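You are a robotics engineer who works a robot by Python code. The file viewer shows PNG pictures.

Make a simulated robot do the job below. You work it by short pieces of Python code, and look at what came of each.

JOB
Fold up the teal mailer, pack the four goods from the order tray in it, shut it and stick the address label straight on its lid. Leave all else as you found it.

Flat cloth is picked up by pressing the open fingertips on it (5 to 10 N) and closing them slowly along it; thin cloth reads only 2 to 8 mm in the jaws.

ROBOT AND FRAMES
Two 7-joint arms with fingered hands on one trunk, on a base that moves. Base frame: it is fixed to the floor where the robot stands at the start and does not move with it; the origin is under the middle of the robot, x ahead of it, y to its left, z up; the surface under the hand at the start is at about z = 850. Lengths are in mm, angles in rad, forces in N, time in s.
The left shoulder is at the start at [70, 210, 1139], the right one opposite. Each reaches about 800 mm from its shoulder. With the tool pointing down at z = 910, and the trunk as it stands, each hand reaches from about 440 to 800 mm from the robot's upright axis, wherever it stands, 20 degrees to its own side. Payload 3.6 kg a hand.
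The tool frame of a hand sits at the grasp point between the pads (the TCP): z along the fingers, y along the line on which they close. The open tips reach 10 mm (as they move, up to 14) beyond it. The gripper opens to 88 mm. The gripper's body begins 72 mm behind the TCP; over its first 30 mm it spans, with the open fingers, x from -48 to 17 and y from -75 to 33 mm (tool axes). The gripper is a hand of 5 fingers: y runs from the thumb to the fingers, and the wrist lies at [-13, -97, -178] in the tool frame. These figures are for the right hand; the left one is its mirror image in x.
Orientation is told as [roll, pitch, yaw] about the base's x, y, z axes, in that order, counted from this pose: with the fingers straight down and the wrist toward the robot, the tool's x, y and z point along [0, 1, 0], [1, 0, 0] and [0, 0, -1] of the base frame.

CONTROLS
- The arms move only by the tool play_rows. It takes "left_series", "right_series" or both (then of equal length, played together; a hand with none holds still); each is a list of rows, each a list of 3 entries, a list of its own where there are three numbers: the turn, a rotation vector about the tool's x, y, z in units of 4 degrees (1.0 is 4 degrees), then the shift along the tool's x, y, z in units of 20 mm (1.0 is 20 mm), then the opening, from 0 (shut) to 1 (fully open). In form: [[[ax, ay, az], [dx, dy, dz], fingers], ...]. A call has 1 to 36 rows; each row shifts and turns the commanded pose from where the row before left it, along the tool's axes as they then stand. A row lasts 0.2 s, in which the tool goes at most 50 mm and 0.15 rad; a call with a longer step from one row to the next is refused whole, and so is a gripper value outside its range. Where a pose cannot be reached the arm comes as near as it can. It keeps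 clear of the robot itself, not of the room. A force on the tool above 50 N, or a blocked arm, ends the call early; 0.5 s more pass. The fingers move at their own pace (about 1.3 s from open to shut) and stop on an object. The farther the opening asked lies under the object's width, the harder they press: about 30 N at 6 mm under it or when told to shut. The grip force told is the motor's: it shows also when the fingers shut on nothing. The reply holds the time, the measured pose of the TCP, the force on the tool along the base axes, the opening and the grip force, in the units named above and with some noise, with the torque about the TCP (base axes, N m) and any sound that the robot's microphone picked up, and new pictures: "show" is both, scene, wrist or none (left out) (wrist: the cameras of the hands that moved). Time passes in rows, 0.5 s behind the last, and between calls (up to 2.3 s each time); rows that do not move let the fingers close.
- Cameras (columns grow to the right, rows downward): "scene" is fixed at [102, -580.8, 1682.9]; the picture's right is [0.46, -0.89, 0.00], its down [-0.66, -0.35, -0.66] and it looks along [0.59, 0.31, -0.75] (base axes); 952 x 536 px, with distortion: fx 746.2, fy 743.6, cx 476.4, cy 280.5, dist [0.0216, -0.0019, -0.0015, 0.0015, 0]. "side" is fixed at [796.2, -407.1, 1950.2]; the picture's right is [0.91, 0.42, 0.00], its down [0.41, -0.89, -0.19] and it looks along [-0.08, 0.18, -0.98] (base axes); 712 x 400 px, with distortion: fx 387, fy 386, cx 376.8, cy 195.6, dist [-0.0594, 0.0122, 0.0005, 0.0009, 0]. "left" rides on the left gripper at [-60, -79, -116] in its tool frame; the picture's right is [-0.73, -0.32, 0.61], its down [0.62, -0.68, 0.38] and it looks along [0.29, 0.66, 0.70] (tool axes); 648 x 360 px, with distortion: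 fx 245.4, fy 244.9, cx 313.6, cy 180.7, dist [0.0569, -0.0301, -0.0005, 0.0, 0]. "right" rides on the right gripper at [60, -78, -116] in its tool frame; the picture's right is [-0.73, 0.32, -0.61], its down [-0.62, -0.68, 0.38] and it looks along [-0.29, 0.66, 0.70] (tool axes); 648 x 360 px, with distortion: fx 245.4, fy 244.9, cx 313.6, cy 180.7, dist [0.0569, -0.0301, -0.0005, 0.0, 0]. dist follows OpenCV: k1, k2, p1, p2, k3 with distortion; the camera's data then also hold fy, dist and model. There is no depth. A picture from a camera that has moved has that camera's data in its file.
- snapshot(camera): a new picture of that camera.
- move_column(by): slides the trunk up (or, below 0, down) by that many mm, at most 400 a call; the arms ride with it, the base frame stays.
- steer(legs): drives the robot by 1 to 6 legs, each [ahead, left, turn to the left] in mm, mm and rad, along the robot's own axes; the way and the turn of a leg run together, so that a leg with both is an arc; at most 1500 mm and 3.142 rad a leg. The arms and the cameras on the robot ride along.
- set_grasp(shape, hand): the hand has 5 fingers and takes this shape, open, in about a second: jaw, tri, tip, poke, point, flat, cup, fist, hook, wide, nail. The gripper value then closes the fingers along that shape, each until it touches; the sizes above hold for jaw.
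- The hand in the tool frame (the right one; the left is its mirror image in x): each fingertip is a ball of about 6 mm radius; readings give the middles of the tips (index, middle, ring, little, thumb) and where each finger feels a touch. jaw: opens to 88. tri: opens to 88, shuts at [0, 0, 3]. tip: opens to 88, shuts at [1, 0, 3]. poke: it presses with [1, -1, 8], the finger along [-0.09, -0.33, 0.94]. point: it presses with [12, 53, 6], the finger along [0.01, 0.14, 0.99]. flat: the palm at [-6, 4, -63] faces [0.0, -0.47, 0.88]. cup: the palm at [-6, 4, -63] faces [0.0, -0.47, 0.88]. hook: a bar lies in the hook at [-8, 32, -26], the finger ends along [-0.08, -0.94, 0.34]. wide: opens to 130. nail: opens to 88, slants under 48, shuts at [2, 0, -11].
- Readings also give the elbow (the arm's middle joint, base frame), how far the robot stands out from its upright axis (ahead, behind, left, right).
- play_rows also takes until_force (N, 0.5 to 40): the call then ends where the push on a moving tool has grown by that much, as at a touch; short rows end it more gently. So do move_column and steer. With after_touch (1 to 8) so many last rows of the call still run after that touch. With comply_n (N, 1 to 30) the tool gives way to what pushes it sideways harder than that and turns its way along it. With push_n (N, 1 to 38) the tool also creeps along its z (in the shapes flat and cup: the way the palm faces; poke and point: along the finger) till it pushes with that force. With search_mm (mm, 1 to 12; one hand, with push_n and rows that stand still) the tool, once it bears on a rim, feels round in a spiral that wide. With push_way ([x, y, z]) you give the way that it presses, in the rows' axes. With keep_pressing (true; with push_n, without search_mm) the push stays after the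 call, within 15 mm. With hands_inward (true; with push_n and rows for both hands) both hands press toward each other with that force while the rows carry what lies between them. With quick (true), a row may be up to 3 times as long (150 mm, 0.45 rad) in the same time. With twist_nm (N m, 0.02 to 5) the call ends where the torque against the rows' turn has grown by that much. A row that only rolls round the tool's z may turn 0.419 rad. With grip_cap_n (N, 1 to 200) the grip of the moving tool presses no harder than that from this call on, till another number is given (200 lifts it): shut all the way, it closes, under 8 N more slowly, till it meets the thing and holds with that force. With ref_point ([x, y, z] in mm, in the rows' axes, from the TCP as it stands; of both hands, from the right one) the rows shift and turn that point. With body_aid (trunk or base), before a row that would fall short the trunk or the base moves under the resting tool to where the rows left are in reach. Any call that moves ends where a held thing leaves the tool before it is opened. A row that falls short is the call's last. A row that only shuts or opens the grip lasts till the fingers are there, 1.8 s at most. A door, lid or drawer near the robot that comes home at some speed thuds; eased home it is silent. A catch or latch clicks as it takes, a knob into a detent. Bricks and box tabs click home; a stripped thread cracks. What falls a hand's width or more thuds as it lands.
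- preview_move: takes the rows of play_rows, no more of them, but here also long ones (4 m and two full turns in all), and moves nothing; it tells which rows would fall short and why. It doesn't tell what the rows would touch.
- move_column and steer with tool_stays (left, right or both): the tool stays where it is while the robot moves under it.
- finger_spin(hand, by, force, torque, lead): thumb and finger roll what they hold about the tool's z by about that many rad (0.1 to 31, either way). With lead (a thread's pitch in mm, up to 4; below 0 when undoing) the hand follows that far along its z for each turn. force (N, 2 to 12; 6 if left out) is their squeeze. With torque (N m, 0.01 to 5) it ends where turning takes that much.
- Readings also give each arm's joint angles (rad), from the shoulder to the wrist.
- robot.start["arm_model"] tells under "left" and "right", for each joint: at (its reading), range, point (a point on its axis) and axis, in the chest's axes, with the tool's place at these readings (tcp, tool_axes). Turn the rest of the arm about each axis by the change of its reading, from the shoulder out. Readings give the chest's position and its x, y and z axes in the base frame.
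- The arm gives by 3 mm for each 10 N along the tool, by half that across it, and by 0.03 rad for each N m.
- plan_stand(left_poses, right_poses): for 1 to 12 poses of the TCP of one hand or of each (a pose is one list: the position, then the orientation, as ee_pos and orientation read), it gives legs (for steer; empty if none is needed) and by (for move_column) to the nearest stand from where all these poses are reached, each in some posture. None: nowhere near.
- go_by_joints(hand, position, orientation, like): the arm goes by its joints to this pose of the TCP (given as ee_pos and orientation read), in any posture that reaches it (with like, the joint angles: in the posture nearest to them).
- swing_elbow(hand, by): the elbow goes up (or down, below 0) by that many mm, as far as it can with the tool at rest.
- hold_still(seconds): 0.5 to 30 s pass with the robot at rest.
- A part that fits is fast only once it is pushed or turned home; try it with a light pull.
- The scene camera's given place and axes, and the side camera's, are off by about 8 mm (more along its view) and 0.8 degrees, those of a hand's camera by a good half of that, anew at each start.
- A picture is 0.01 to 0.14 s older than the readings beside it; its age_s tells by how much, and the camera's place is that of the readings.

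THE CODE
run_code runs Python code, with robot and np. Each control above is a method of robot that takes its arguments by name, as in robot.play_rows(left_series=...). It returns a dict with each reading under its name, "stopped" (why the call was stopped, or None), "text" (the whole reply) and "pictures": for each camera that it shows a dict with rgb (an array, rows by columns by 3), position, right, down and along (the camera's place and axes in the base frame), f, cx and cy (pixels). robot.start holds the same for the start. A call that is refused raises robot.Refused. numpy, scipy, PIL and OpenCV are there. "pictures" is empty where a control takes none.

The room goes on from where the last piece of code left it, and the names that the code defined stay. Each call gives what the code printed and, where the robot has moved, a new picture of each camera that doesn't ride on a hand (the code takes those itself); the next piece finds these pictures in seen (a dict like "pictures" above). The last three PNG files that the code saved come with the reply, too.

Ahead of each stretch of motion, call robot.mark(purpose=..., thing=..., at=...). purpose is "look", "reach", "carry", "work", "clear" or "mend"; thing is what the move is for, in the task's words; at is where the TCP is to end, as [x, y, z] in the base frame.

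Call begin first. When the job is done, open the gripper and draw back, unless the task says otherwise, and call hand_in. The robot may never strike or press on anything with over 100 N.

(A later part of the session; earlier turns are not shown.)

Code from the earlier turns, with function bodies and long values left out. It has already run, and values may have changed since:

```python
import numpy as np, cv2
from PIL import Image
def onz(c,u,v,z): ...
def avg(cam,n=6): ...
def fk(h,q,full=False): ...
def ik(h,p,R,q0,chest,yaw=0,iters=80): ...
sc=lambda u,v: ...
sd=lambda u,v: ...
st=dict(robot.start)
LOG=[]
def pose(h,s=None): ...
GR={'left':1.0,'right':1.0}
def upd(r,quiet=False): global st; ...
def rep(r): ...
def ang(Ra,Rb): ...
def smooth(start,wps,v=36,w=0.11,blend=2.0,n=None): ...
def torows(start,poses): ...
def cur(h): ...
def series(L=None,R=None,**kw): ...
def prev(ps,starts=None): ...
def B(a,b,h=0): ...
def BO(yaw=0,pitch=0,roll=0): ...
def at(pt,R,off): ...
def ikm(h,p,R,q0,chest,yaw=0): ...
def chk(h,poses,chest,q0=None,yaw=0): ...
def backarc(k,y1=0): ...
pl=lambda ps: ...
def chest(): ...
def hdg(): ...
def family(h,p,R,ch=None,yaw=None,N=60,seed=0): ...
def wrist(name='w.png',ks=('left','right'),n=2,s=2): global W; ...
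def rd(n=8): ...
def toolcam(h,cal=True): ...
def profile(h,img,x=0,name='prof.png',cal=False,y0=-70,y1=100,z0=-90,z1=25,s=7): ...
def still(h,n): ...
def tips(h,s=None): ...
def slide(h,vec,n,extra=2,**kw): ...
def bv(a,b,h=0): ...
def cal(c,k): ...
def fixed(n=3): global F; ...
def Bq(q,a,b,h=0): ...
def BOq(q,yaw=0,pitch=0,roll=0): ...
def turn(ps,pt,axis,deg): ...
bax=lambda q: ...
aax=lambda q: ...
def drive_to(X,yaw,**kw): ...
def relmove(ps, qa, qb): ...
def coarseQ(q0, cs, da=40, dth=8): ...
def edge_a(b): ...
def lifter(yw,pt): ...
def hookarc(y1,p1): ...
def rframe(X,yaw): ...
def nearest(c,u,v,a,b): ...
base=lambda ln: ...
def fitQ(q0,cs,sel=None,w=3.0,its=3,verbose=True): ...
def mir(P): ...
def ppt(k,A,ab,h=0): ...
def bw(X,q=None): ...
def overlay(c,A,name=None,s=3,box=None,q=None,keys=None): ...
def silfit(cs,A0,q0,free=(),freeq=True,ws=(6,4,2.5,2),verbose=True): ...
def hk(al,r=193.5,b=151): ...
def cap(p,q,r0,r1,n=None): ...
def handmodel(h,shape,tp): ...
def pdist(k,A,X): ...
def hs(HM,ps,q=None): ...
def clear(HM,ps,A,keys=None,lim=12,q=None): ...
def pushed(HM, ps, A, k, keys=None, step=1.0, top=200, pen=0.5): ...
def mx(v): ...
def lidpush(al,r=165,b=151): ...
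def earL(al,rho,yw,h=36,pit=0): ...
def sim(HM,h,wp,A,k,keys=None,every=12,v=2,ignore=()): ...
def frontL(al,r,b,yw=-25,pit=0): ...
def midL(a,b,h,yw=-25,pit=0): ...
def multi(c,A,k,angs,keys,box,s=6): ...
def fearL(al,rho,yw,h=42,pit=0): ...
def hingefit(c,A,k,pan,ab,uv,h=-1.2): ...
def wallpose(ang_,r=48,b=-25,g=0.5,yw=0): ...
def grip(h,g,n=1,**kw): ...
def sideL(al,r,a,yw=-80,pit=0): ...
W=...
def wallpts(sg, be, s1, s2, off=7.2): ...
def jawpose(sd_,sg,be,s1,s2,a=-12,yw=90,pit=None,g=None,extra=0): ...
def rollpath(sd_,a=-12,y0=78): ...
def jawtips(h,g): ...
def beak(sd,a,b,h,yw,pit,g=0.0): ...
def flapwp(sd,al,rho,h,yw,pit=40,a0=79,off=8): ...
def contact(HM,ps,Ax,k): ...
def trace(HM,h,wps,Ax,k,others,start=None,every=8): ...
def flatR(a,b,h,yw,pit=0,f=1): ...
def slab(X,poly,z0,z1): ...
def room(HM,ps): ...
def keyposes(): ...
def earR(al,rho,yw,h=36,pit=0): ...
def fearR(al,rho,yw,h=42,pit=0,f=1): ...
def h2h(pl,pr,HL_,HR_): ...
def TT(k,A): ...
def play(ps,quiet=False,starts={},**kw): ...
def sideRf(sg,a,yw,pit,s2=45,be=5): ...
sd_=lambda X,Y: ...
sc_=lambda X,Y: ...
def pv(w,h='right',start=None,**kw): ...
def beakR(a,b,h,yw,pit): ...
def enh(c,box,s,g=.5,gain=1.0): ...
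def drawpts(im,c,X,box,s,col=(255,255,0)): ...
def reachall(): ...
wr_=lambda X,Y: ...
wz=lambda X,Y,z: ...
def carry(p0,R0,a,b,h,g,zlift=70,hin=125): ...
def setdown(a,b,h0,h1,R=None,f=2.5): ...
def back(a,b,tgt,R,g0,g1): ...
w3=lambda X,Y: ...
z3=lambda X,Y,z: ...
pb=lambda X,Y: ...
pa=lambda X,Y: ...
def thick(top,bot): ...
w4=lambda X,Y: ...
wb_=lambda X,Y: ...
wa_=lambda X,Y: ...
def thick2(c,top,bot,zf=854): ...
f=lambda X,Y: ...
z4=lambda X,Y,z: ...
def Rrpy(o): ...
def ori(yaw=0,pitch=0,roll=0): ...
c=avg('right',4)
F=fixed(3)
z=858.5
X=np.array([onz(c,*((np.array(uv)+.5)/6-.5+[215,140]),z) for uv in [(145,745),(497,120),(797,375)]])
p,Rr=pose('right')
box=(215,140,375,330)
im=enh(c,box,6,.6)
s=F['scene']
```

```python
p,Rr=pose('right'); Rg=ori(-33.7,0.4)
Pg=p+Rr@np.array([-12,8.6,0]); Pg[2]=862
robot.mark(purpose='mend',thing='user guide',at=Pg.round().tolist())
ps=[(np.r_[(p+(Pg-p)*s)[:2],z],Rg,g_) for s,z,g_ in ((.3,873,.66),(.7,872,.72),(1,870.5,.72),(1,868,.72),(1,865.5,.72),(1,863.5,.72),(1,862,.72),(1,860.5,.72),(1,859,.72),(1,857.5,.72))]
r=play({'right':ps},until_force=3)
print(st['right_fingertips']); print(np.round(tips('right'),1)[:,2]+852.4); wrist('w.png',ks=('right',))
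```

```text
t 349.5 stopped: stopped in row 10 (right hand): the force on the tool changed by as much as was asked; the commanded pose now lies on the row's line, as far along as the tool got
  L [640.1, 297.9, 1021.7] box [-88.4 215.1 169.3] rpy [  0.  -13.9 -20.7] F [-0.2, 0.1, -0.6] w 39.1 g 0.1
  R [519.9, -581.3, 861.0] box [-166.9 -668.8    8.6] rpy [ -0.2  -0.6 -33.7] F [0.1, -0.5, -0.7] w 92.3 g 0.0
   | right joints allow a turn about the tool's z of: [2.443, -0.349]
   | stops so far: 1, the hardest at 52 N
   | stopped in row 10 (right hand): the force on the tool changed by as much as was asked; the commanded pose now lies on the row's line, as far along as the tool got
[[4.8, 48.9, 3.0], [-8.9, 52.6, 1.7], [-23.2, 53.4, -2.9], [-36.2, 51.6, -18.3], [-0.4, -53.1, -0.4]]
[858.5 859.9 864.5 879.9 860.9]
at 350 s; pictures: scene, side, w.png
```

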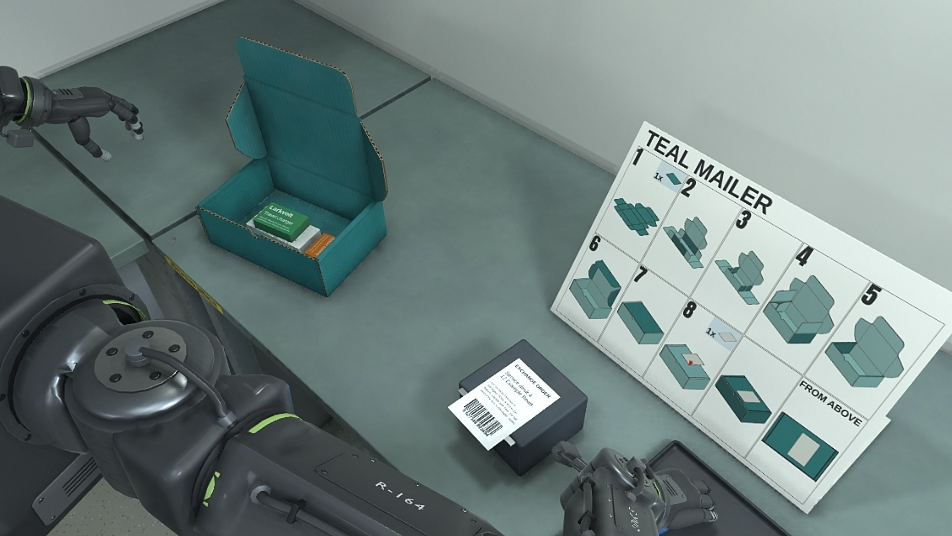

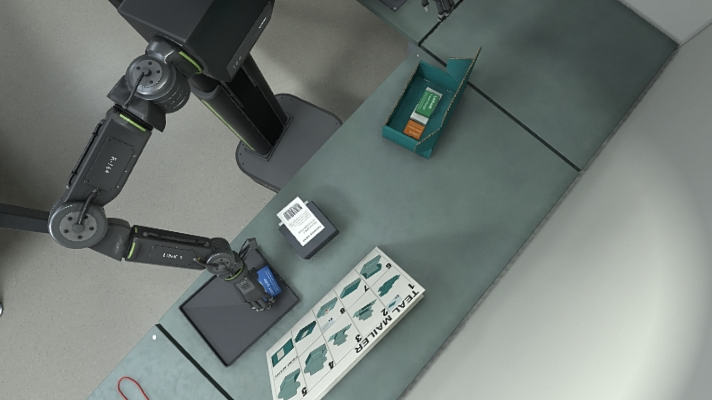

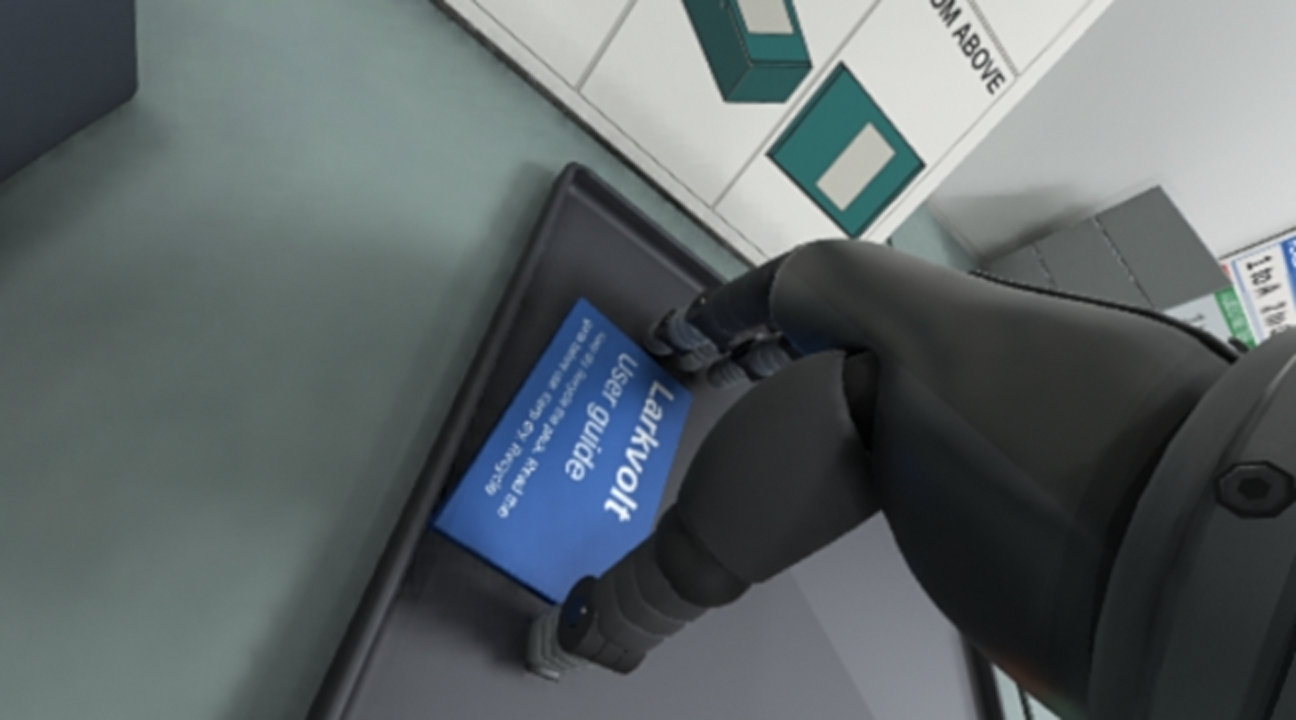

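```python
p,Rr=pose('right')
r=play({'right':[(p,Rr,g_) for g_ in (.72,.72,.68,.64,.60,.57,.57,.57)]},push_n=5,grip_cap_n=9)
print(st['right_fingertips']); print(np.round(tips('right'),1)[:,2]+852.4); wrist('w.png',ks=('right',))
```

```text
t 351.7 stopped: None
  L [639.9, 298.5, 1021.5] box [-88.6 215.7 169.1] rpy [  0.  -13.9 -20.7] F [0.0, -0.5, -1.0] w 39.1 g 0.1
  R [520.3, -580.8, 864.1] box [-166.5 -668.3   11.7] rpy [ -0.2  -0.9 -33.6] F [0.7, -1.6, 5.3] w 81.0 g 8.8
   | left_mean force: [0.01, 0.11, -0.19]
   | right_mean force: [0.49, -0.28, 5.4]
   | right_touch: [[5.0, 41.1, 5.0], [-6.9, 50.0, 9.6], -, -, [0.3, -43.5, 3.5]]
   | right joints allow a turn about the tool's z of: [2.443, -0.349]
   | stops so far: 1, the hardest at 52 N
[[5.0, 44.3, 4.3], [-9.9, 47.7, 3.0], [-22.7, 41.2, -0.5], [-35.8, 40.6, -11.6], [0.2, -47.9, 1.6]]
[860.4 861.9 865.3 876.5 861.8]
at 352 s; pictures: scene, side, w.png
```

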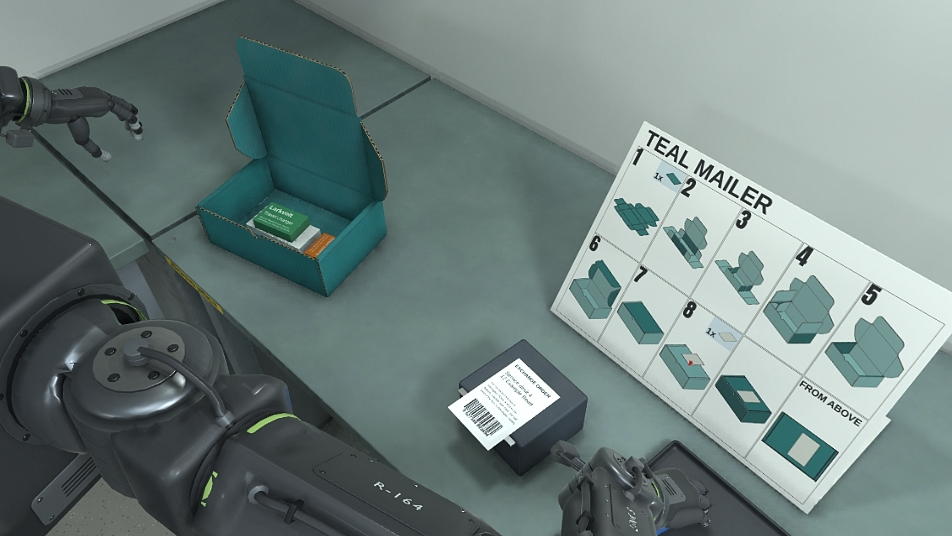

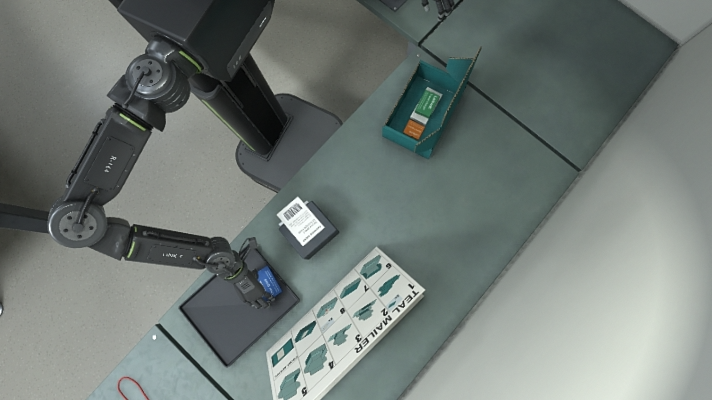

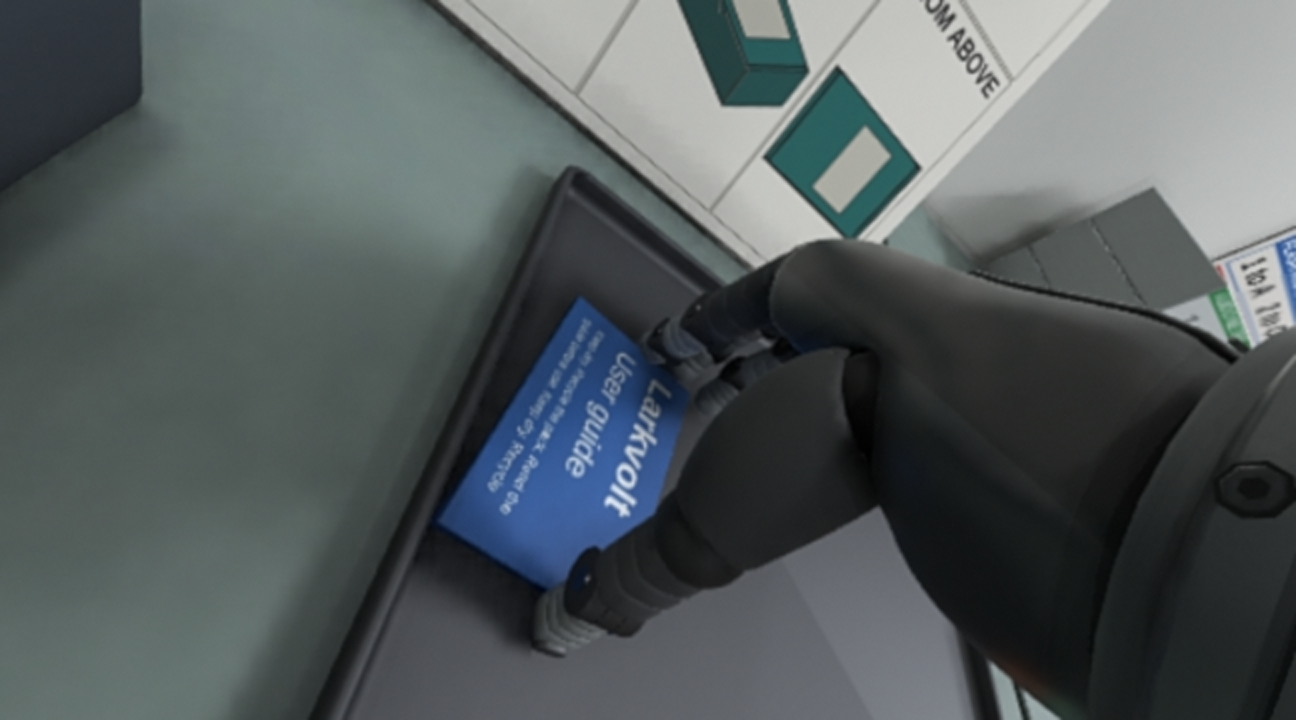

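```python
robot.mark(purpose='carry',thing='user guide',at=B(0,-57,20).round().tolist())
p,Rr=pose('right')
r=play({'right':[(p+[0,0,dz],Rr,.57) for dz in (1,2,3,4.5,7,10,14,18)]})
print(st['right_fingertips']); wrist('w.png',ks=('right',))
```

```text
t 353.8 stopped: stopped in row 8 (right hand): the held thing left the tool; the commanded pose is now the measured one
  L [640.2, 298.0, 1021.7] box [-88.3 215.2 169.3] rpy [  0.  -13.9 -20.7] F [0.2, 0.0, -0.6] w 39.1 g 0.0
  R [519.7, -581.5, 871.9] box [-167.1 -669.    19.5] rpy [ -0.2  -0.5 -33.6] F [-0.1, -0.1, 0.4] w 72.1 g 0.0
   | right joints allow a turn about the tool's z of: [2.269, -0.349]
   | stops so far: 1, the hardest at 52 N
   | stopped in row 8 (right hand): the held thing left the tool; the commanded pose is now the measured one
[[4.5, 43.2, 3.5], [-10.8, 42.7, 3.0], [-23.0, 43.4, 0.7], [-35.8, 43.1, -13.2], [-0.2, -42.2, 2.6]]
at 354 s; pictures: scene, side, w.png
```

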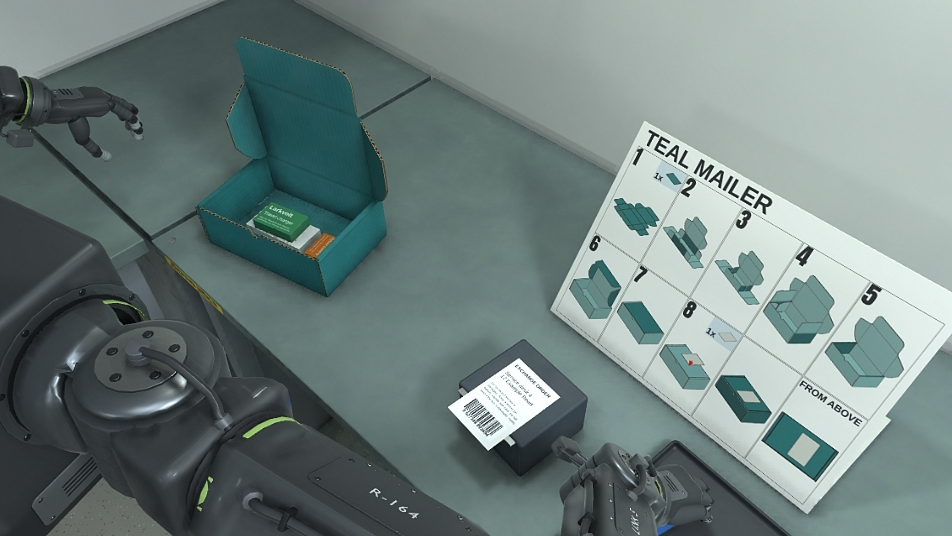

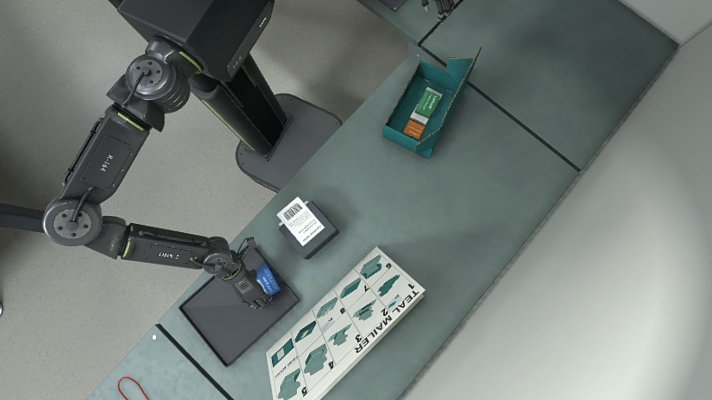

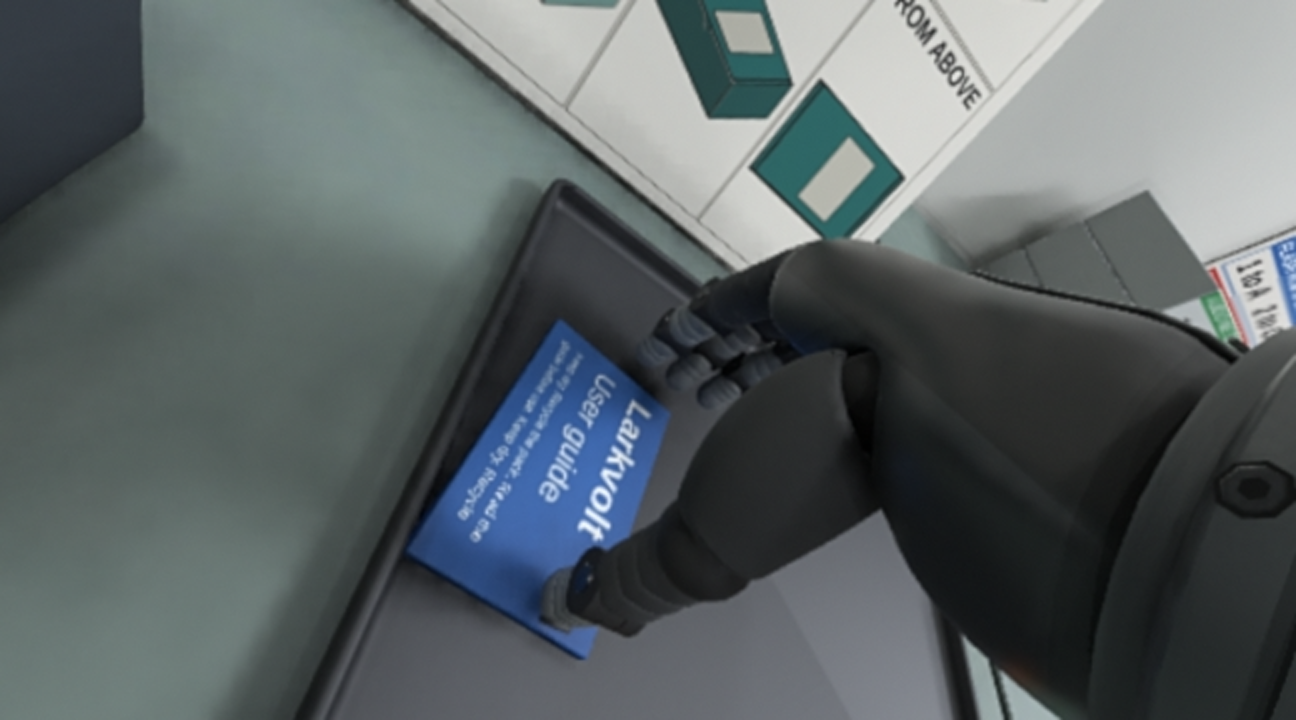

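```python
for e in LOG:
    for h in ('left','right'):
        if e.get(h+'_shape')=='nail' and e.get(h+'_touch') and h+'_touch' in e['text']:
            print(h,e['time_s'],'z',e[h+'_ee_pos'][2],np.degrees(e[h+'_orientation']).round(0),'w',e[h+'_grip_width'],'gf',e[h+'_grasp_force'],'F',e[h+'_force'],'idx',e[h+'_fingertips'][0],e[h+'_touch'][0],'th',e[h+'_fingertips'][4],e[h+'_touch'][4])
e=[e for e in LOG if e.get('right_shape')=='nail']; print(e[1]['right_fingertips'],e[2]['right_fingertips'])
c=avg('right',4); Wg=c
Image.fromarray(enh(c,(195,140,375,345),6,.55)).save('a.png')
import os; print([f for f in os.listdir('.') if f.endswith('png')][:80])
```

```text
left 16.5 z 846.7 [-0.  2. 13.] w 35.2 gf 0.1 F [-0.8, -0.3, 4.8] idx [-1.1, 23.0, -11.1] None th [0.5, -24.0, -12.1] [2.7, -20.7, -5.8]
left 18.4 z 848.0 [ 0.  6. 14.] w 35.3 gf 0.2 F [1.6, 0.9, 3.7] idx [-1.2, 23.7, -11.5] [-4.2, 20.8, -3.2] th [-0.7, -24.4, -12.4] None
left 20.7 z 850.8 [ 0.  6. 14.] w 38.9 gf 0.1 F [7.8, 1.3, 2.6] idx [-0.2, 27.4, -10.4] [0.2, 23.6, -4.8] th [-0.7, -24.4, -12.4] None
left 33.0 z 851.6 [ 0. 14. 14.] w 17.6 gf 0.0 F [9.5, 1.9, -0.8] idx [-2.6, 15.6, -8.7] [-1.1, 12.7, -3.5] th [-2.2, -14.1, -12.2] None
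left 35.5 z 861.6 [-0. 14. 14.] w 16.0 gf 0.1 F [11.1, 5.3, 0.8] idx [-2.7, 13.7, -10.1] [-2.4, 10.5, -5.0] th [-2.2, -14.1, -12.2] None
right 85.0 z 922.0 [  0. -24.  41.] w 37.9 gf 0.0 F [0.1, -0.4, -0.7] idx [1.4, 23.0, -11.2] None th [0.6, -25.3, -12.3] [-0.3, -23.4, -16.5]
right 86.8 z 908.9 [  0. -24.  41.] w 38.0 gf 0.1 F [-4.7, -1.0, -0.4] idx [1.4, 23.0, -11.2] None th [3.4, -26.5, -10.3] [-3.1, -39.2, -22.6]
right 92.3 z 852.2 [ 0.  0. 31.] w 38.0 gf 0.0 F [0.3, 0.5, 0.3] idx [1.4, 23.0, -11.2] [4.3, 21.8, -3.7] th [0.1, -25.1, -12.5] None
right 93.5 z 847.9 [ 0. -0. 31.] w 38.6 gf 0.0 F [0.8, -1.5, 17.5] idx [1.1, 23.7, -12.7] [3.7, 21.3, -5.9] th [0.1, -25.1, -12.5] [-1.7, -22.1, -5.3]
right 99.3 z 848.8 [ 0. -1. 31.] w 37.8 gf 0.0 F [-3.1, -1.5, 13.9] idx [1.5, 25.4, -11.4] [3.8, 22.0, -3.4] th [1.1, -23.6, -12.0] None
right 101.4 z 848.8 [ 0. -1. 31.] w 37.8 gf 0.2 F [-2.8, -2.3, 14.3] idx [1.5, 25.4, -11.4] [3.9, 22.0, -3.6] th [1.1, -23.6, -12.0] None
right 103.5 z 849.0 [ 0. -1. 31.] w 37.8 gf 0.0 F [-1.5, -2.4, 13.8] idx [1.5, 25.4, -11.4] [2.9, 23.7, -4.3] th [1.1, -23.6, -12.0] None
right 106.8 z 849.0 [-0. -1. 31.] w 37.1 gf 0.0 F [-2.2, -3.5, 12.8] idx [0.6, 24.9, -10.5] [3.9, 22.4, -3.9] th [1.1, -23.6, -12.0] None
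right 107.7 z 848.9 [-0. -1. 31.] w 37.9 gf 0.0 F [-3.7, -3.0, 13.6] idx [1.4, 25.4, -11.4] [3.6, 21.9, -3.3] th [1.1, -23.6, -12.0] None
right 111.5 z 846.6 [-0.  1. 31.] w 28.4 gf 0.2 F [-0.4, -0.3, 2.8] idx [2.0, 18.4, -11.9] [5.4, 13.8, -6.1] th [0.9, -17.1, -13.1] [1.1, -17.6, -5.9]
right 113.1 z 848.3 [ 0.  1. 31.] w 39.9 gf 0.1 F [-1.1, -0.6, 10.2] idx [0.9, 24.8, -10.4] [4.2, 21.7, -5.3] th [3.3, -26.3, -12.1] None
right 118.0 z 848.6 [ 0.  0. 31.] w 38.6 gf 0.1 F [-3.2, -0.5, 9.8] idx [0.7, 25.0, -10.4] [4.7, 23.4, -4.4] th [1.4, -25.6, -11.8] None
right 120.2 z 848.7 [ 0.  0. 31.] w 38.7 gf 0.0 F [-2.9, 0.4, 8.7] idx [0.7, 25.0, -10.4] [4.0, 22.7, -4.3] th [1.4, -25.6, -11.8] None
right 124.3 z 848.8 [ 0.  0. 31.] w 38.2 gf 0.2 F [-1.3, -1.0, 11.2] idx [0.9, 25.4, -10.1] [4.4, 22.1, -4.1] th [1.4, -25.6, -11.8] None
right 125.9 z 848.6 [ 0.  0. 31.] w 38.1 gf 0.0 F [-2.8, -1.0, 8.5] idx [0.4, 24.6, -11.5] [3.7, 21.9, -3.3] th [1.4, -25.6, -11.8] None
right 134.4 z 847.7 [-0. -0. 63.] w 38.2 gf 0.0 F [-0.1, 0.8, 15.4] idx [0.4, 24.6, -11.5] [4.8, 21.6, -4.2] th [1.6, -25.6, -12.2] [-1.8, -21.7, -5.2]
right 139.3 z 848.6 [-0. -1. 63.] w 38.5 gf 0.1 F [1.7, 0.0, 14.2] idx [0.4, 24.6, -11.5] [4.3, 22.5, -4.2] th [3.5, -25.7, -11.8] [0.7, -20.6, -5.4]
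right 145.1 z 848.4 [-0. -1. 63.] w 38.3 gf 0.2 F [2.1, 0.9, 12.9] idx [0.4, 24.6, -11.5] [4.3, 21.7, -4.5] th [2.4, -25.3, -11.5] [-1.1, -21.2, -5.4]
right 147.3 z 848.8 [-0. -1. 63.] w 37.6 gf 0.0 F [2.0, -0.6, 13.6] idx [0.4, 24.6, -11.5] [3.7, 21.8, -4.1] th [2.1, -25.7, -11.4] [-1.1, -21.0, -5.8]
[[0.3, 48.3, 1.8], [-7.6, -3.9, -38.8], [-20.7, -5.9, -46.0], [-30.6, -7.6, -52.7], [-0.7, -50.2, 1.0]] [[1.4, 23.0, -11.2], [-6.9, -2.8, -40.6], [-21.6, -5.6, -47.8], [-30.6, -7.6, -52.7], [0.4, -25.0, -10.7]]
['p1.png', 'f3.png', 't.png', 'o_scene.png', 'floor.png', 'a.png', 'p2.png', 'c.png', 's.png', 'f2.png', 'w.png', 'blank.png', 'b_scene.png', 's2.png', 'd.png', 'z.png', 't2.png', 'card.png', 'o_r.png', 'b_left.png', 'f1.png', 'o_l.png', 'o_side.png', 'prof.png', 'u1.png', 'u2.png', 'b_side.png', 'side.png', 'b.png']
at 354 s; pictures: a.png
```

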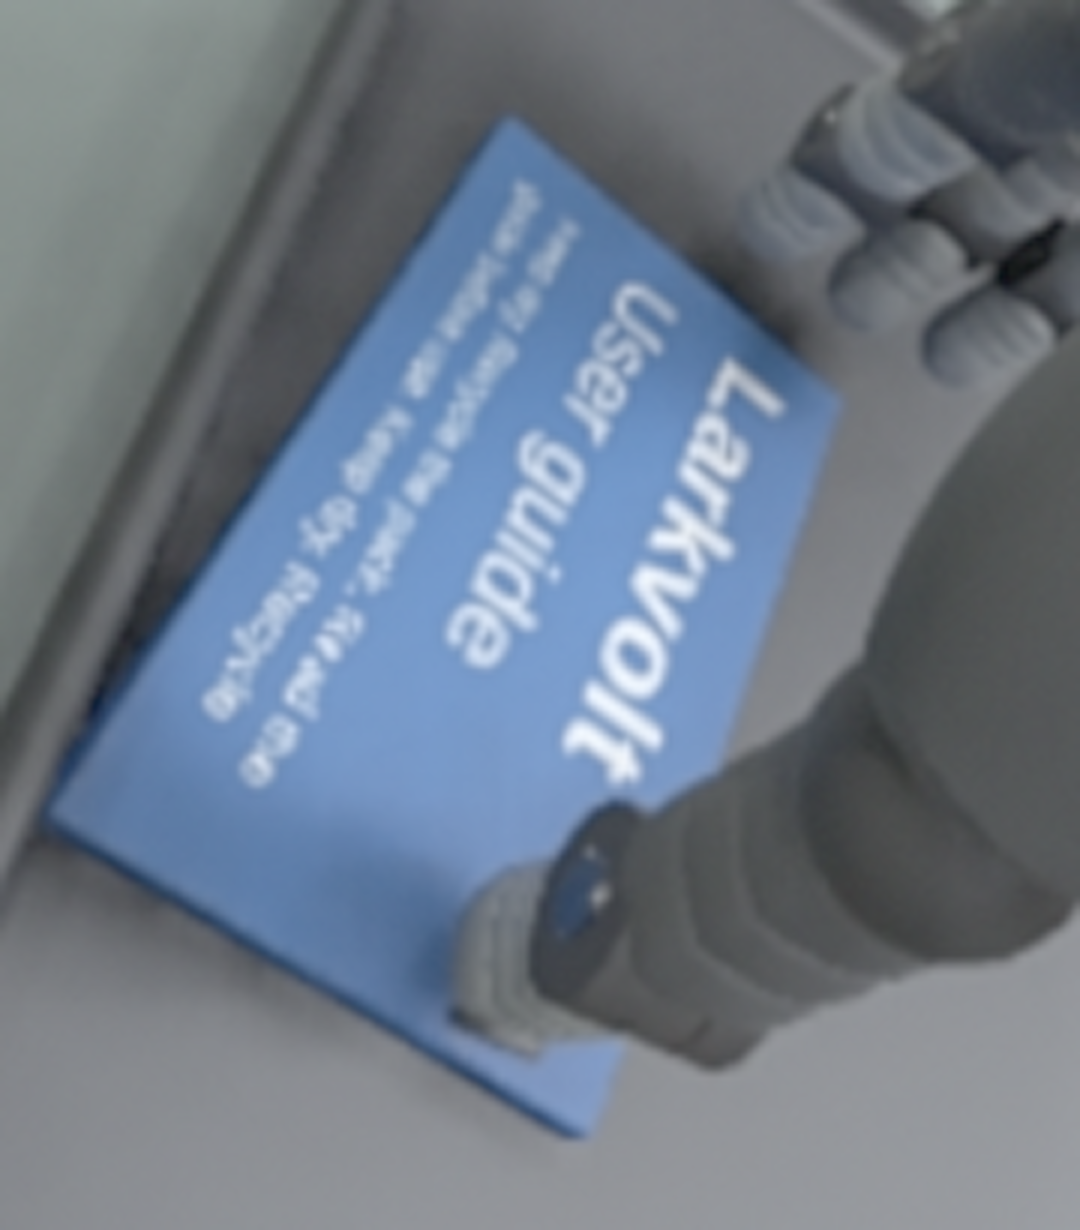

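```python
z=859
X=np.array([onz(c,*((np.array(uv)+.5)/6-.5+[195,140]),z) for uv in [(48,808),(513,115),(845,402),(592,1132)]])
p,Rr=pose('right')
print(X.round(1).tolist(), [np.linalg.norm(X[i]-X[i-1]).round(1) for i in range(4)], np.degrees(np.arctan2(*(X[1]-X[0]+X[2]-X[3])[1::-1])).round(1), X.mean(0).round(1))
print('in tool',((X-p)@Rr).round(1))
rim=np.array([onz(c,*((np.array(uv)+.5)/2-.5),864.5) for uv in [(305,715),(420,470),(553,190),(565,182),(720,285)]]); print(rim.round(1)); print(np.degrees(np.arctan2(*(rim[2]-rim[0])[1::-1])))
for e in LOG:
    for h in ('left','right'):
        if e.get(h+'_grasp_force',0)>4 and h+'_touch' in e['text']:
            t=e[h+'_fingertips']; print(h,e['time_s'],e[h+'_shape'],e[h+'_grip_width'],e[h+'_grasp_force'],round(t[0][1]-t[4][1],1),round(t[1][1]-t[4][1],1),end=' | ')
```

```text
[[498.0, -524.1, 859.0], [570.1, -572.2, 859.0], [538.7, -618.5, 859.0], [467.3, -570.8, 859.0]] [np.float64(55.8), np.float64(86.7), np.float64(55.9), np.float64(85.9)] -33.7 [ 518.5 -571.4  859. ]
in tool [[ 35.8 -49.9  12.4]
 [ 35.6  36.7  13.1]
 [-20.3  36.2  13.3]
 [-20.  -49.7  12.6]]
[[ 470.9 -506.8  864.5]
 [ 514.9 -524.9  864.5]
 [ 622.4 -570.7  864.5]
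 [ 629.2 -576.7  864.5]
 [ 605.8 -661.4  864.5]]
-22.87899244058012
right 155.4 jaw 0.0 14.9 9.2 10.7 | right 157.1 jaw 0.0 15.1 9.8 10.5 | right 158.7 jaw 0.0 14.7 9.8 10.5 | right 160.4 jaw 0.0 15.0 9.9 10.2 | right 161.8 jaw 0.0 14.7 9.9 10.2 | right 163.4 jaw 0.0 15.1 8.5 10.2 | right 167.3 jaw 0.0 14.8 9.3 9.9 | right 170.0 jaw 0.0 15.7 10.1 10.7 | right 170.9 jaw 0.0 15.3 10.1 10.7 | right 173.1 jaw 0.0 15.2 10.1 10.7 | right 174.2 jaw 0.0 21.9 9.8 9.2 | right 177.6 jaw 0.0 21.6 9.3 9.2 | left 180.4 jaw 46.6 4.8 55.7 57.4 | right 180.4 jaw 0.0 21.7 7.9 9.2 | left 184.4 jaw 19.6 29.6 26.5 25.9 | right 184.4 jaw 0.0 22.2 9.5 9.2 | left 188.3 jaw 12.3 29.7 14.9 15.5 | right 188.3 jaw 0.0 21.7 9.5 9.2 | right 190.6 jaw 0.0 23.0 8.5 9.5 | left 194.7 jaw 0.0 30.2 -8.8 -6.9 | right 194.7 jaw 0.0 22.0 10.4 9.6 | right 198.0 jaw 0.0 22.3 10.5 10.6 | right 199.1 jaw 0.0 29.8 8.5 8.6 | right 201.1 jaw 0.0 29.3 8.9 9.0 | left 231.3 jaw 0.0 26.5 9.1 7.7 | left 232.4 jaw 0.0 25.9 9.1 7.0 | left 233.3 jaw 0.0 26.1 9.1 7.0 | left 236.7 jaw 0.0 25.9 9.2 7.6 | left 240.6 jaw 0.0 26.6 10.4 9.3 | left 244.7 jaw 0.0 26.0 10.9 9.0 | left 249.1 jaw 0.0 26.2 10.4 8.8 | left 250.0 jaw 0.0 26.0 10.4 6.9 | left 252.9 jaw 0.0 26.1 10.4 6.9 | left 259.1 jaw 0.0 26.2 10.1 7.5 | right 259.1 jaw 14.9 26.6 16.3 17.8 | left 260.9 jaw 0.0 30.1 9.8 8.1 | right 260.9 jaw 8.9 29.8 15.1 16.3 | left 266.3 jaw 1.4 29.7 10.1 8.4 | left 268.8 jaw 1.3 29.5 9.9 9.5 | left 270.9 jaw 0.2 30.0 8.5 5.1 | right 279.0 jaw 44.9 16.8 59.6 58.7 | right 286.8 jaw 43.6 16.0 59.8 58.6 | right 288.3 jaw 43.7 16.1 59.8 58.6 | right 298.9 jaw 41.4 14.4 54.7 55.4 | right 300.2 jaw 38.7 14.0 55.8 55.6 | right 307.9 jaw 37.8 13.6 55.8 55.6 | right 309.4 jaw 37.4 13.7 55.0 55.6 | right 320.9 jaw 46.1 13.8 59.4 59.1 | right 322.2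 jaw 46.0 14.3 59.4 59.9 | right 329.3 jaw 45.7 13.9 59.2 58.4 | right 331.2 jaw 45.7 13.8 59.3 58.5 | right 345.1 wide 83.0 5.1 92.9 93.3 | right 351.7 wide 81.0 8.8 92.2 95.6 |
at 354 s; pictures: none, as the robot has not moved
```

```python
p,Rr=pose('right'); Rg=ori(-33.7,0.5)
Pg=p+Rr@np.array([4,-6.5,0]); Pg[2]=862
robot.mark(purpose='mend',thing='user guide',at=(Pg-24*Rg[:,0]).round().tolist())
ps=[(np.r_[(p+(Pg-p)*s)[:2],z],Rg,g_) for s,z,g_ in ((.4,872,.68),(.8,871.5,.73),(1,870,.73),(1,867,.73),(1,864.5,.73),(1,862.5,.73),(1,861,.73),(1,859.5,.73),(1,858,.73))]
r=play({'right':ps},until_force=3)
p,Rr=pose('right')
if p[2]<862.5:
    ps=[(p,Rr,g_) for g_ in (.69,.65,.61,.61,.61)]+[(p-d*Rg[:,0],Rr,.61) for d in (2,6,11,16,20,23,24)]
    r=play({'right':ps},push_n=3,grip_cap_n=4)
print(st['right_fingertips']); wrist('w.png',ks=('right',))
```

```text
t 356.4 stopped: stopped in row 9 (right hand): the force on the tool changed by as much as was asked; the commanded pose now lies on the row's line, as far along as the tool got
  L [639.9, 298.0, 1021.7] box [-88.6 215.2 169.3] rpy [  0.  -13.9 -20.7] F [0.2, 0.1, 0.2] w 39.1 g 0.1
  R [516.5, -573.6, 860.2] box [-170.6 -661.3    7.8] rpy [ -0.2  -0.5 -33.6] F [-0.7, -0.2, 0.6] w 95.6 g 0.1
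   | right_touch: [-, [-7.5, 56.2, 7.1], -, -, -]
   | right joints allow a turn about the tool's z of: [2.269, -0.524]
   | stops so far: 1, the hardest at 52 N
   | stopped in row 9 (right hand): the force on the tool changed by as much as was asked; the commanded pose now lies on the row's line, as far along as the tool got
t 359.6 stopped: None
  L [639.8, 298.5, 1021.6] box [-88.7 215.7 169.2] rpy [  0.  -13.9 -20.7] F [-0.3, 0.4, -0.4] w 39.1 g 0.0
  R [504.6, -591.7, 862.2] box [-181.7 -679.9    9.8] rpy [ -0.2  -0.6 -33.5] F [1.0, 1.0, 3.0] w 80.5 g 4.7
   | right_touch: [[5.3, 42.8, 4.7], [-9.0, 44.0, 4.8], [-20.6, 41.6, 5.3], -, [0.1, -42.0, 4.1]]
   | right joints allow a turn about the tool's z of: [2.443, -0.349]
   | stops so far: 1, the hardest at 52 N
[[5.4, 47.1, 3.1], [-8.5, 46.8, 3.5], [-23.0, 41.8, 0.0], [-35.6, 40.4, -12.0], [0.0, -47.0, 2.6]]
at 360 s; pictures: scene, side, w.png
```

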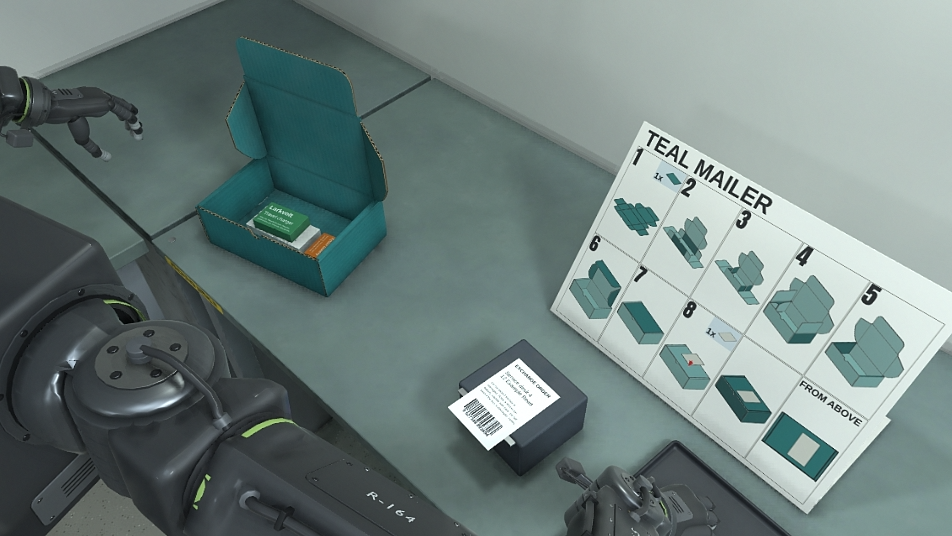

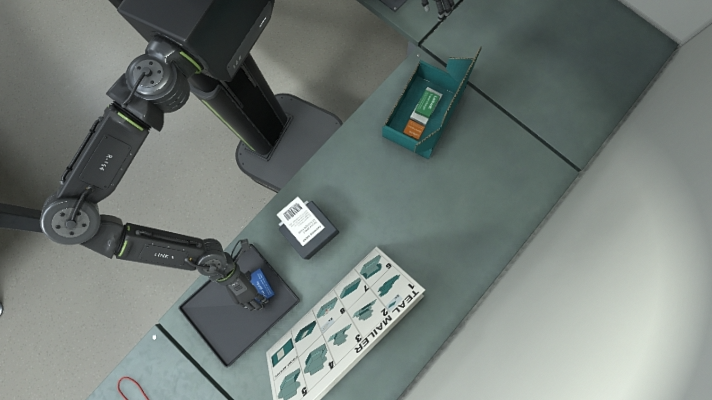

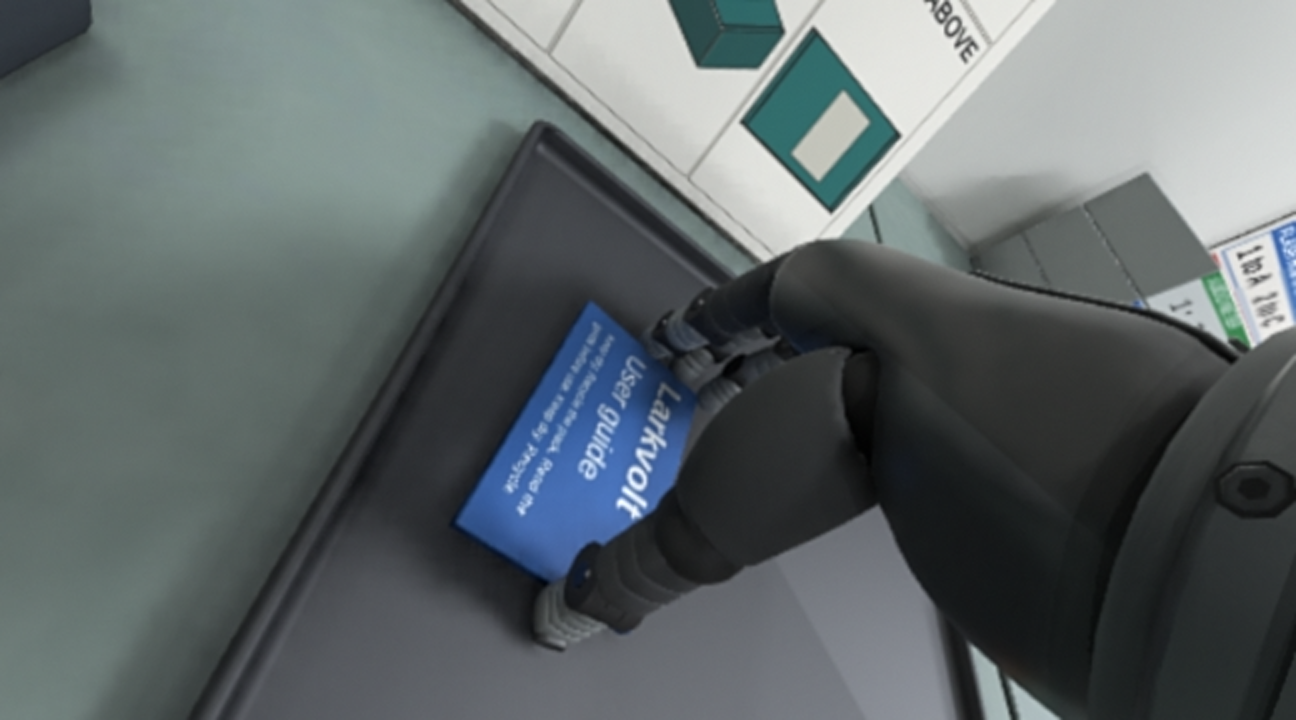

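```python
c=W['right']; p,Rr=pose('right')
X=np.array([onz(c,*((np.array(uv)+.5)/2-.5),859) for uv in [(454,521),(590,301),(698,398)]]); print(((X-p)@Rr).round(1), np.degrees(np.arctan2(*(X[1]-X[0])[1::-1])))
cg=p+Rr@np.array([7.,0,0]); cg[2]=859; print(cg)
Rn=ori(56.5,0)
w=[(p+[0,0,1.0],Rr,.70,.5),(p+[0,0,20],Rr,.70,14),(np.r_[cg[:2],886],ori(20,0),.68),(np.r_[cg[:2],880],Rn,.68)]
r=pv(w+[(np.r_[cg[:2],850],Rn,.68)])
```

```text
[[ 30.5 -41.6   2.7]
 [ 30.7  44.9   3.5]
 [-25.3  44.3   3.7]] -33.36528401723655
[ 508.46 -585.86  859.  ]
21 every row is in reach
at 360 s; pictures: scene, side
```

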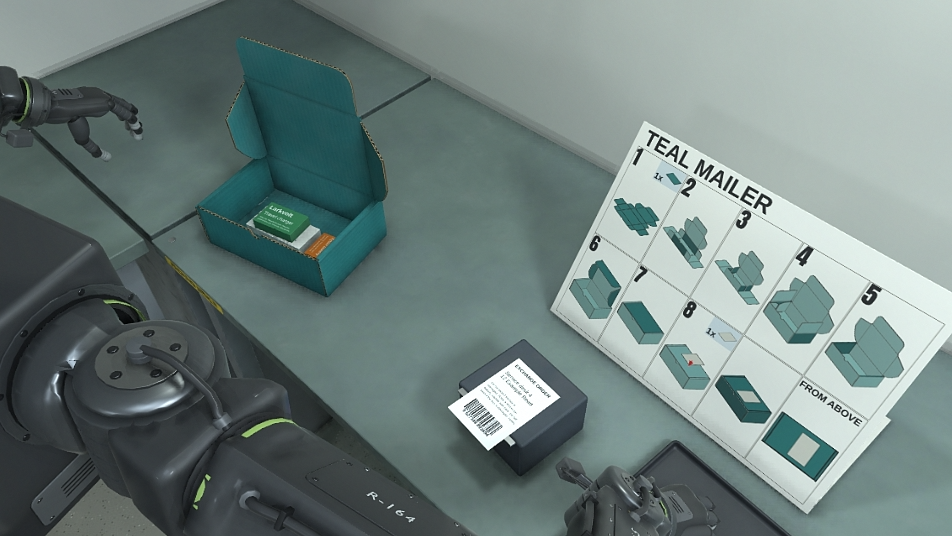

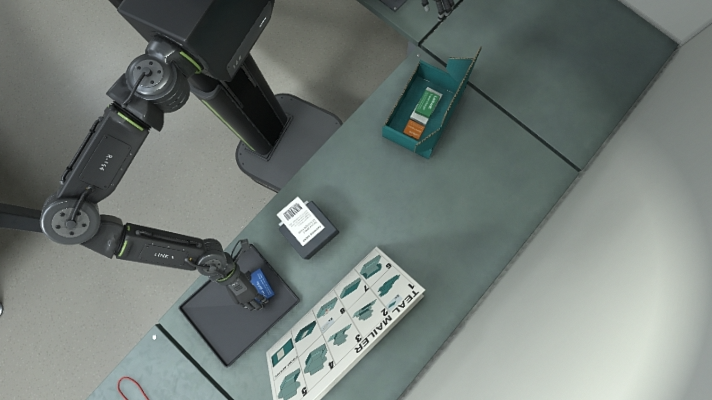

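```python
robot.mark(purpose='reach',thing='user guide',at=[508,-586,852])
r=play(series(R=w,w=.13),quiet=True)
r=upd(robot.set_grasp(shape='nail',hand='right'),True); GR['right']=1.0
p,Rr=pose('right'); print(p, st['right_fingertips'])
r=play({'right':[(np.r_[cg[:2],z],Rn,g_) for z,g_ in ((878,.85),(875,.72),(872,.66),(870,.66))]})
print(st['right_fingertips']); wrist('w.png',ks=('right',),n=3)
```

```text
[ 507.3 -588.9  878.8] [[0.4, 48.6, 1.9], [-7.8, -3.2, -36.1], [-20.8, -6.4, -44.1], [-31.2, -7.7, -47.2], [0.0, -50.3, 1.1]]
t 366.4 stopped: None
  L [639.8, 297.9, 1021.8] box [-88.7 215.1 169.4] rpy [  0.1 -13.9 -20.7] F [0.6, 0.3, 0.1] w 39.1 g 0.1
  R [508.9, -584.8, 869.4] box [-177.7 -672.8   17. ] rpy [-0.1 -0.1 56.7] F [0.1, -0.1, 0.6] w 58.2 g 0.1
   | right joints allow a turn about the tool's z of: [0.873, 0.0]
   | stops so far: 1, the hardest at 52 N
[[-0.2, 35.0, -5.0], [-6.8, -2.5, -38.6], [-21.0, -5.9, -46.0], [-30.6, -7.1, -52.4], [0.0, -35.4, -6.2]]
at 366 s; pictures: scene, side, w.png
```

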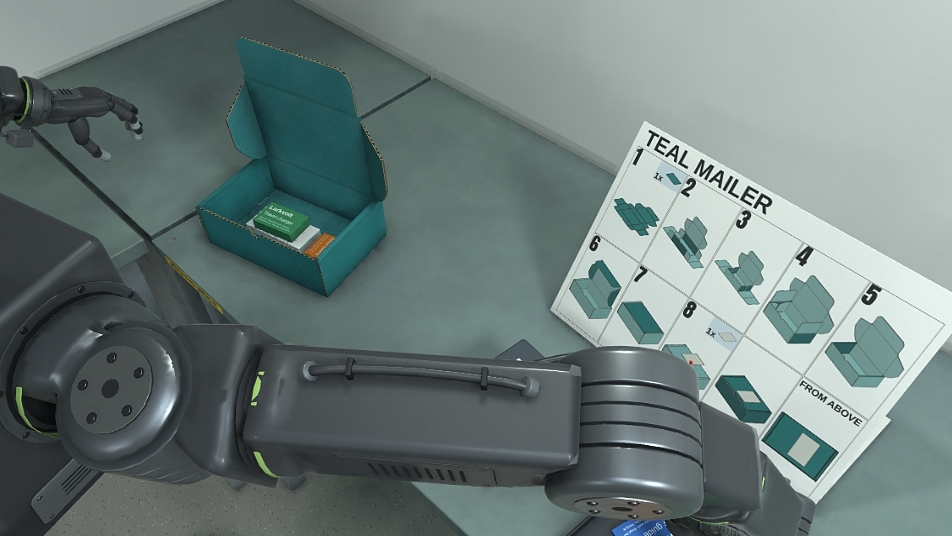

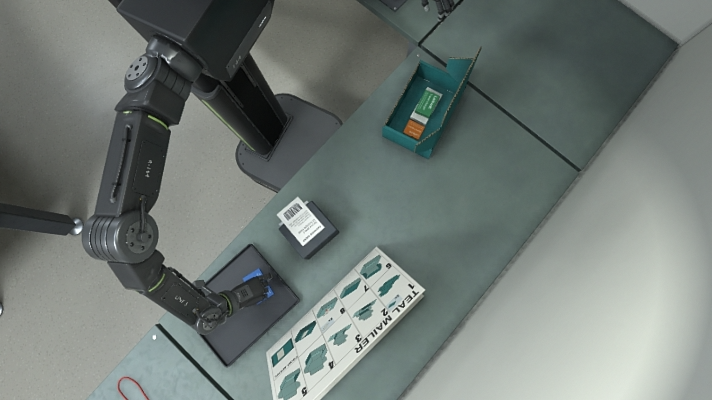

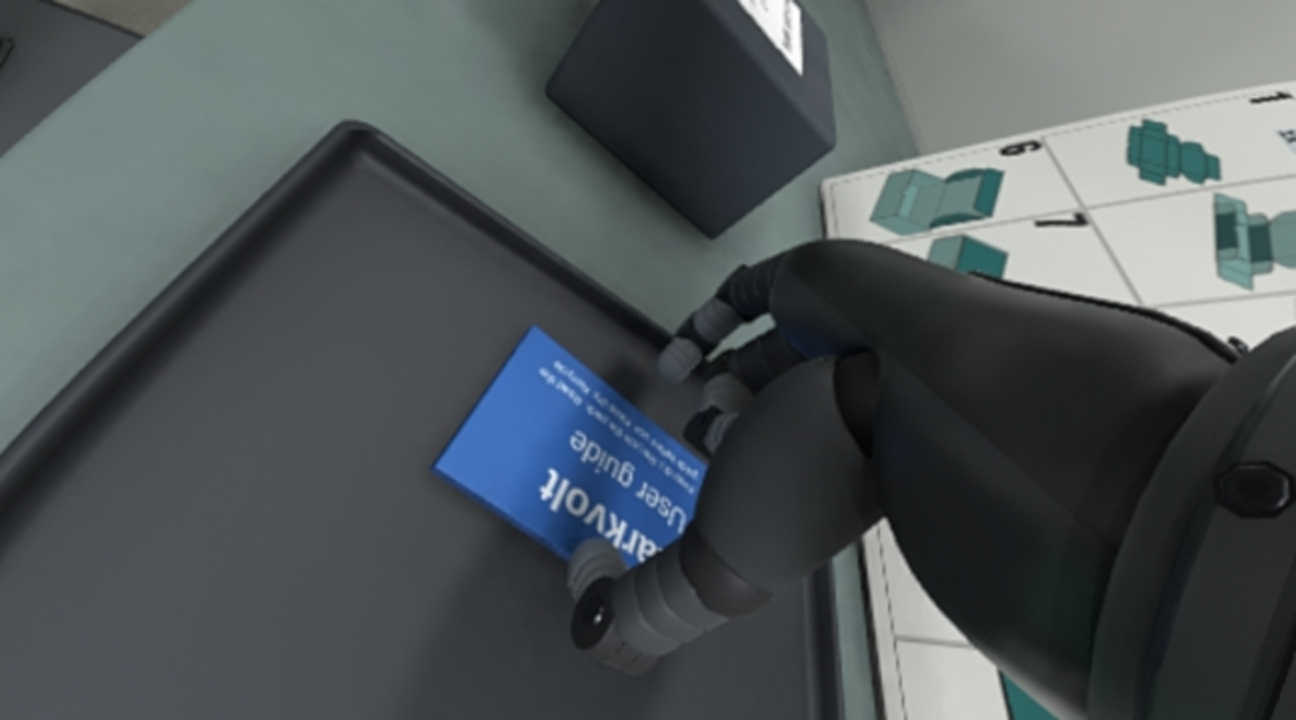

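```python
c=W['right']; p,Rr=pose('right')
X=np.array([onz(c,*((np.array(uv)+.5)/2-.5),859) for uv in [(435,466),(535,325),(708,464),(565,556)]]); print(((X-p)@Rr).round(1))
box=(200,140,380,345); im=enh(c,box,6,.55); drawpts(im,c,[p+Rr@np.array(t) for t in st['right_fingertips']],box,6,(255,0,255)); Image.fromarray(im).save('a.png')
```

```text
[[ 42.  -31.6  10.3]
 [ 42.2  24.4  10.4]
 [-40.9  26.2  10.5]
 [ -1.2 -32.2  10.4]]
at 366 s; pictures: a.png
```

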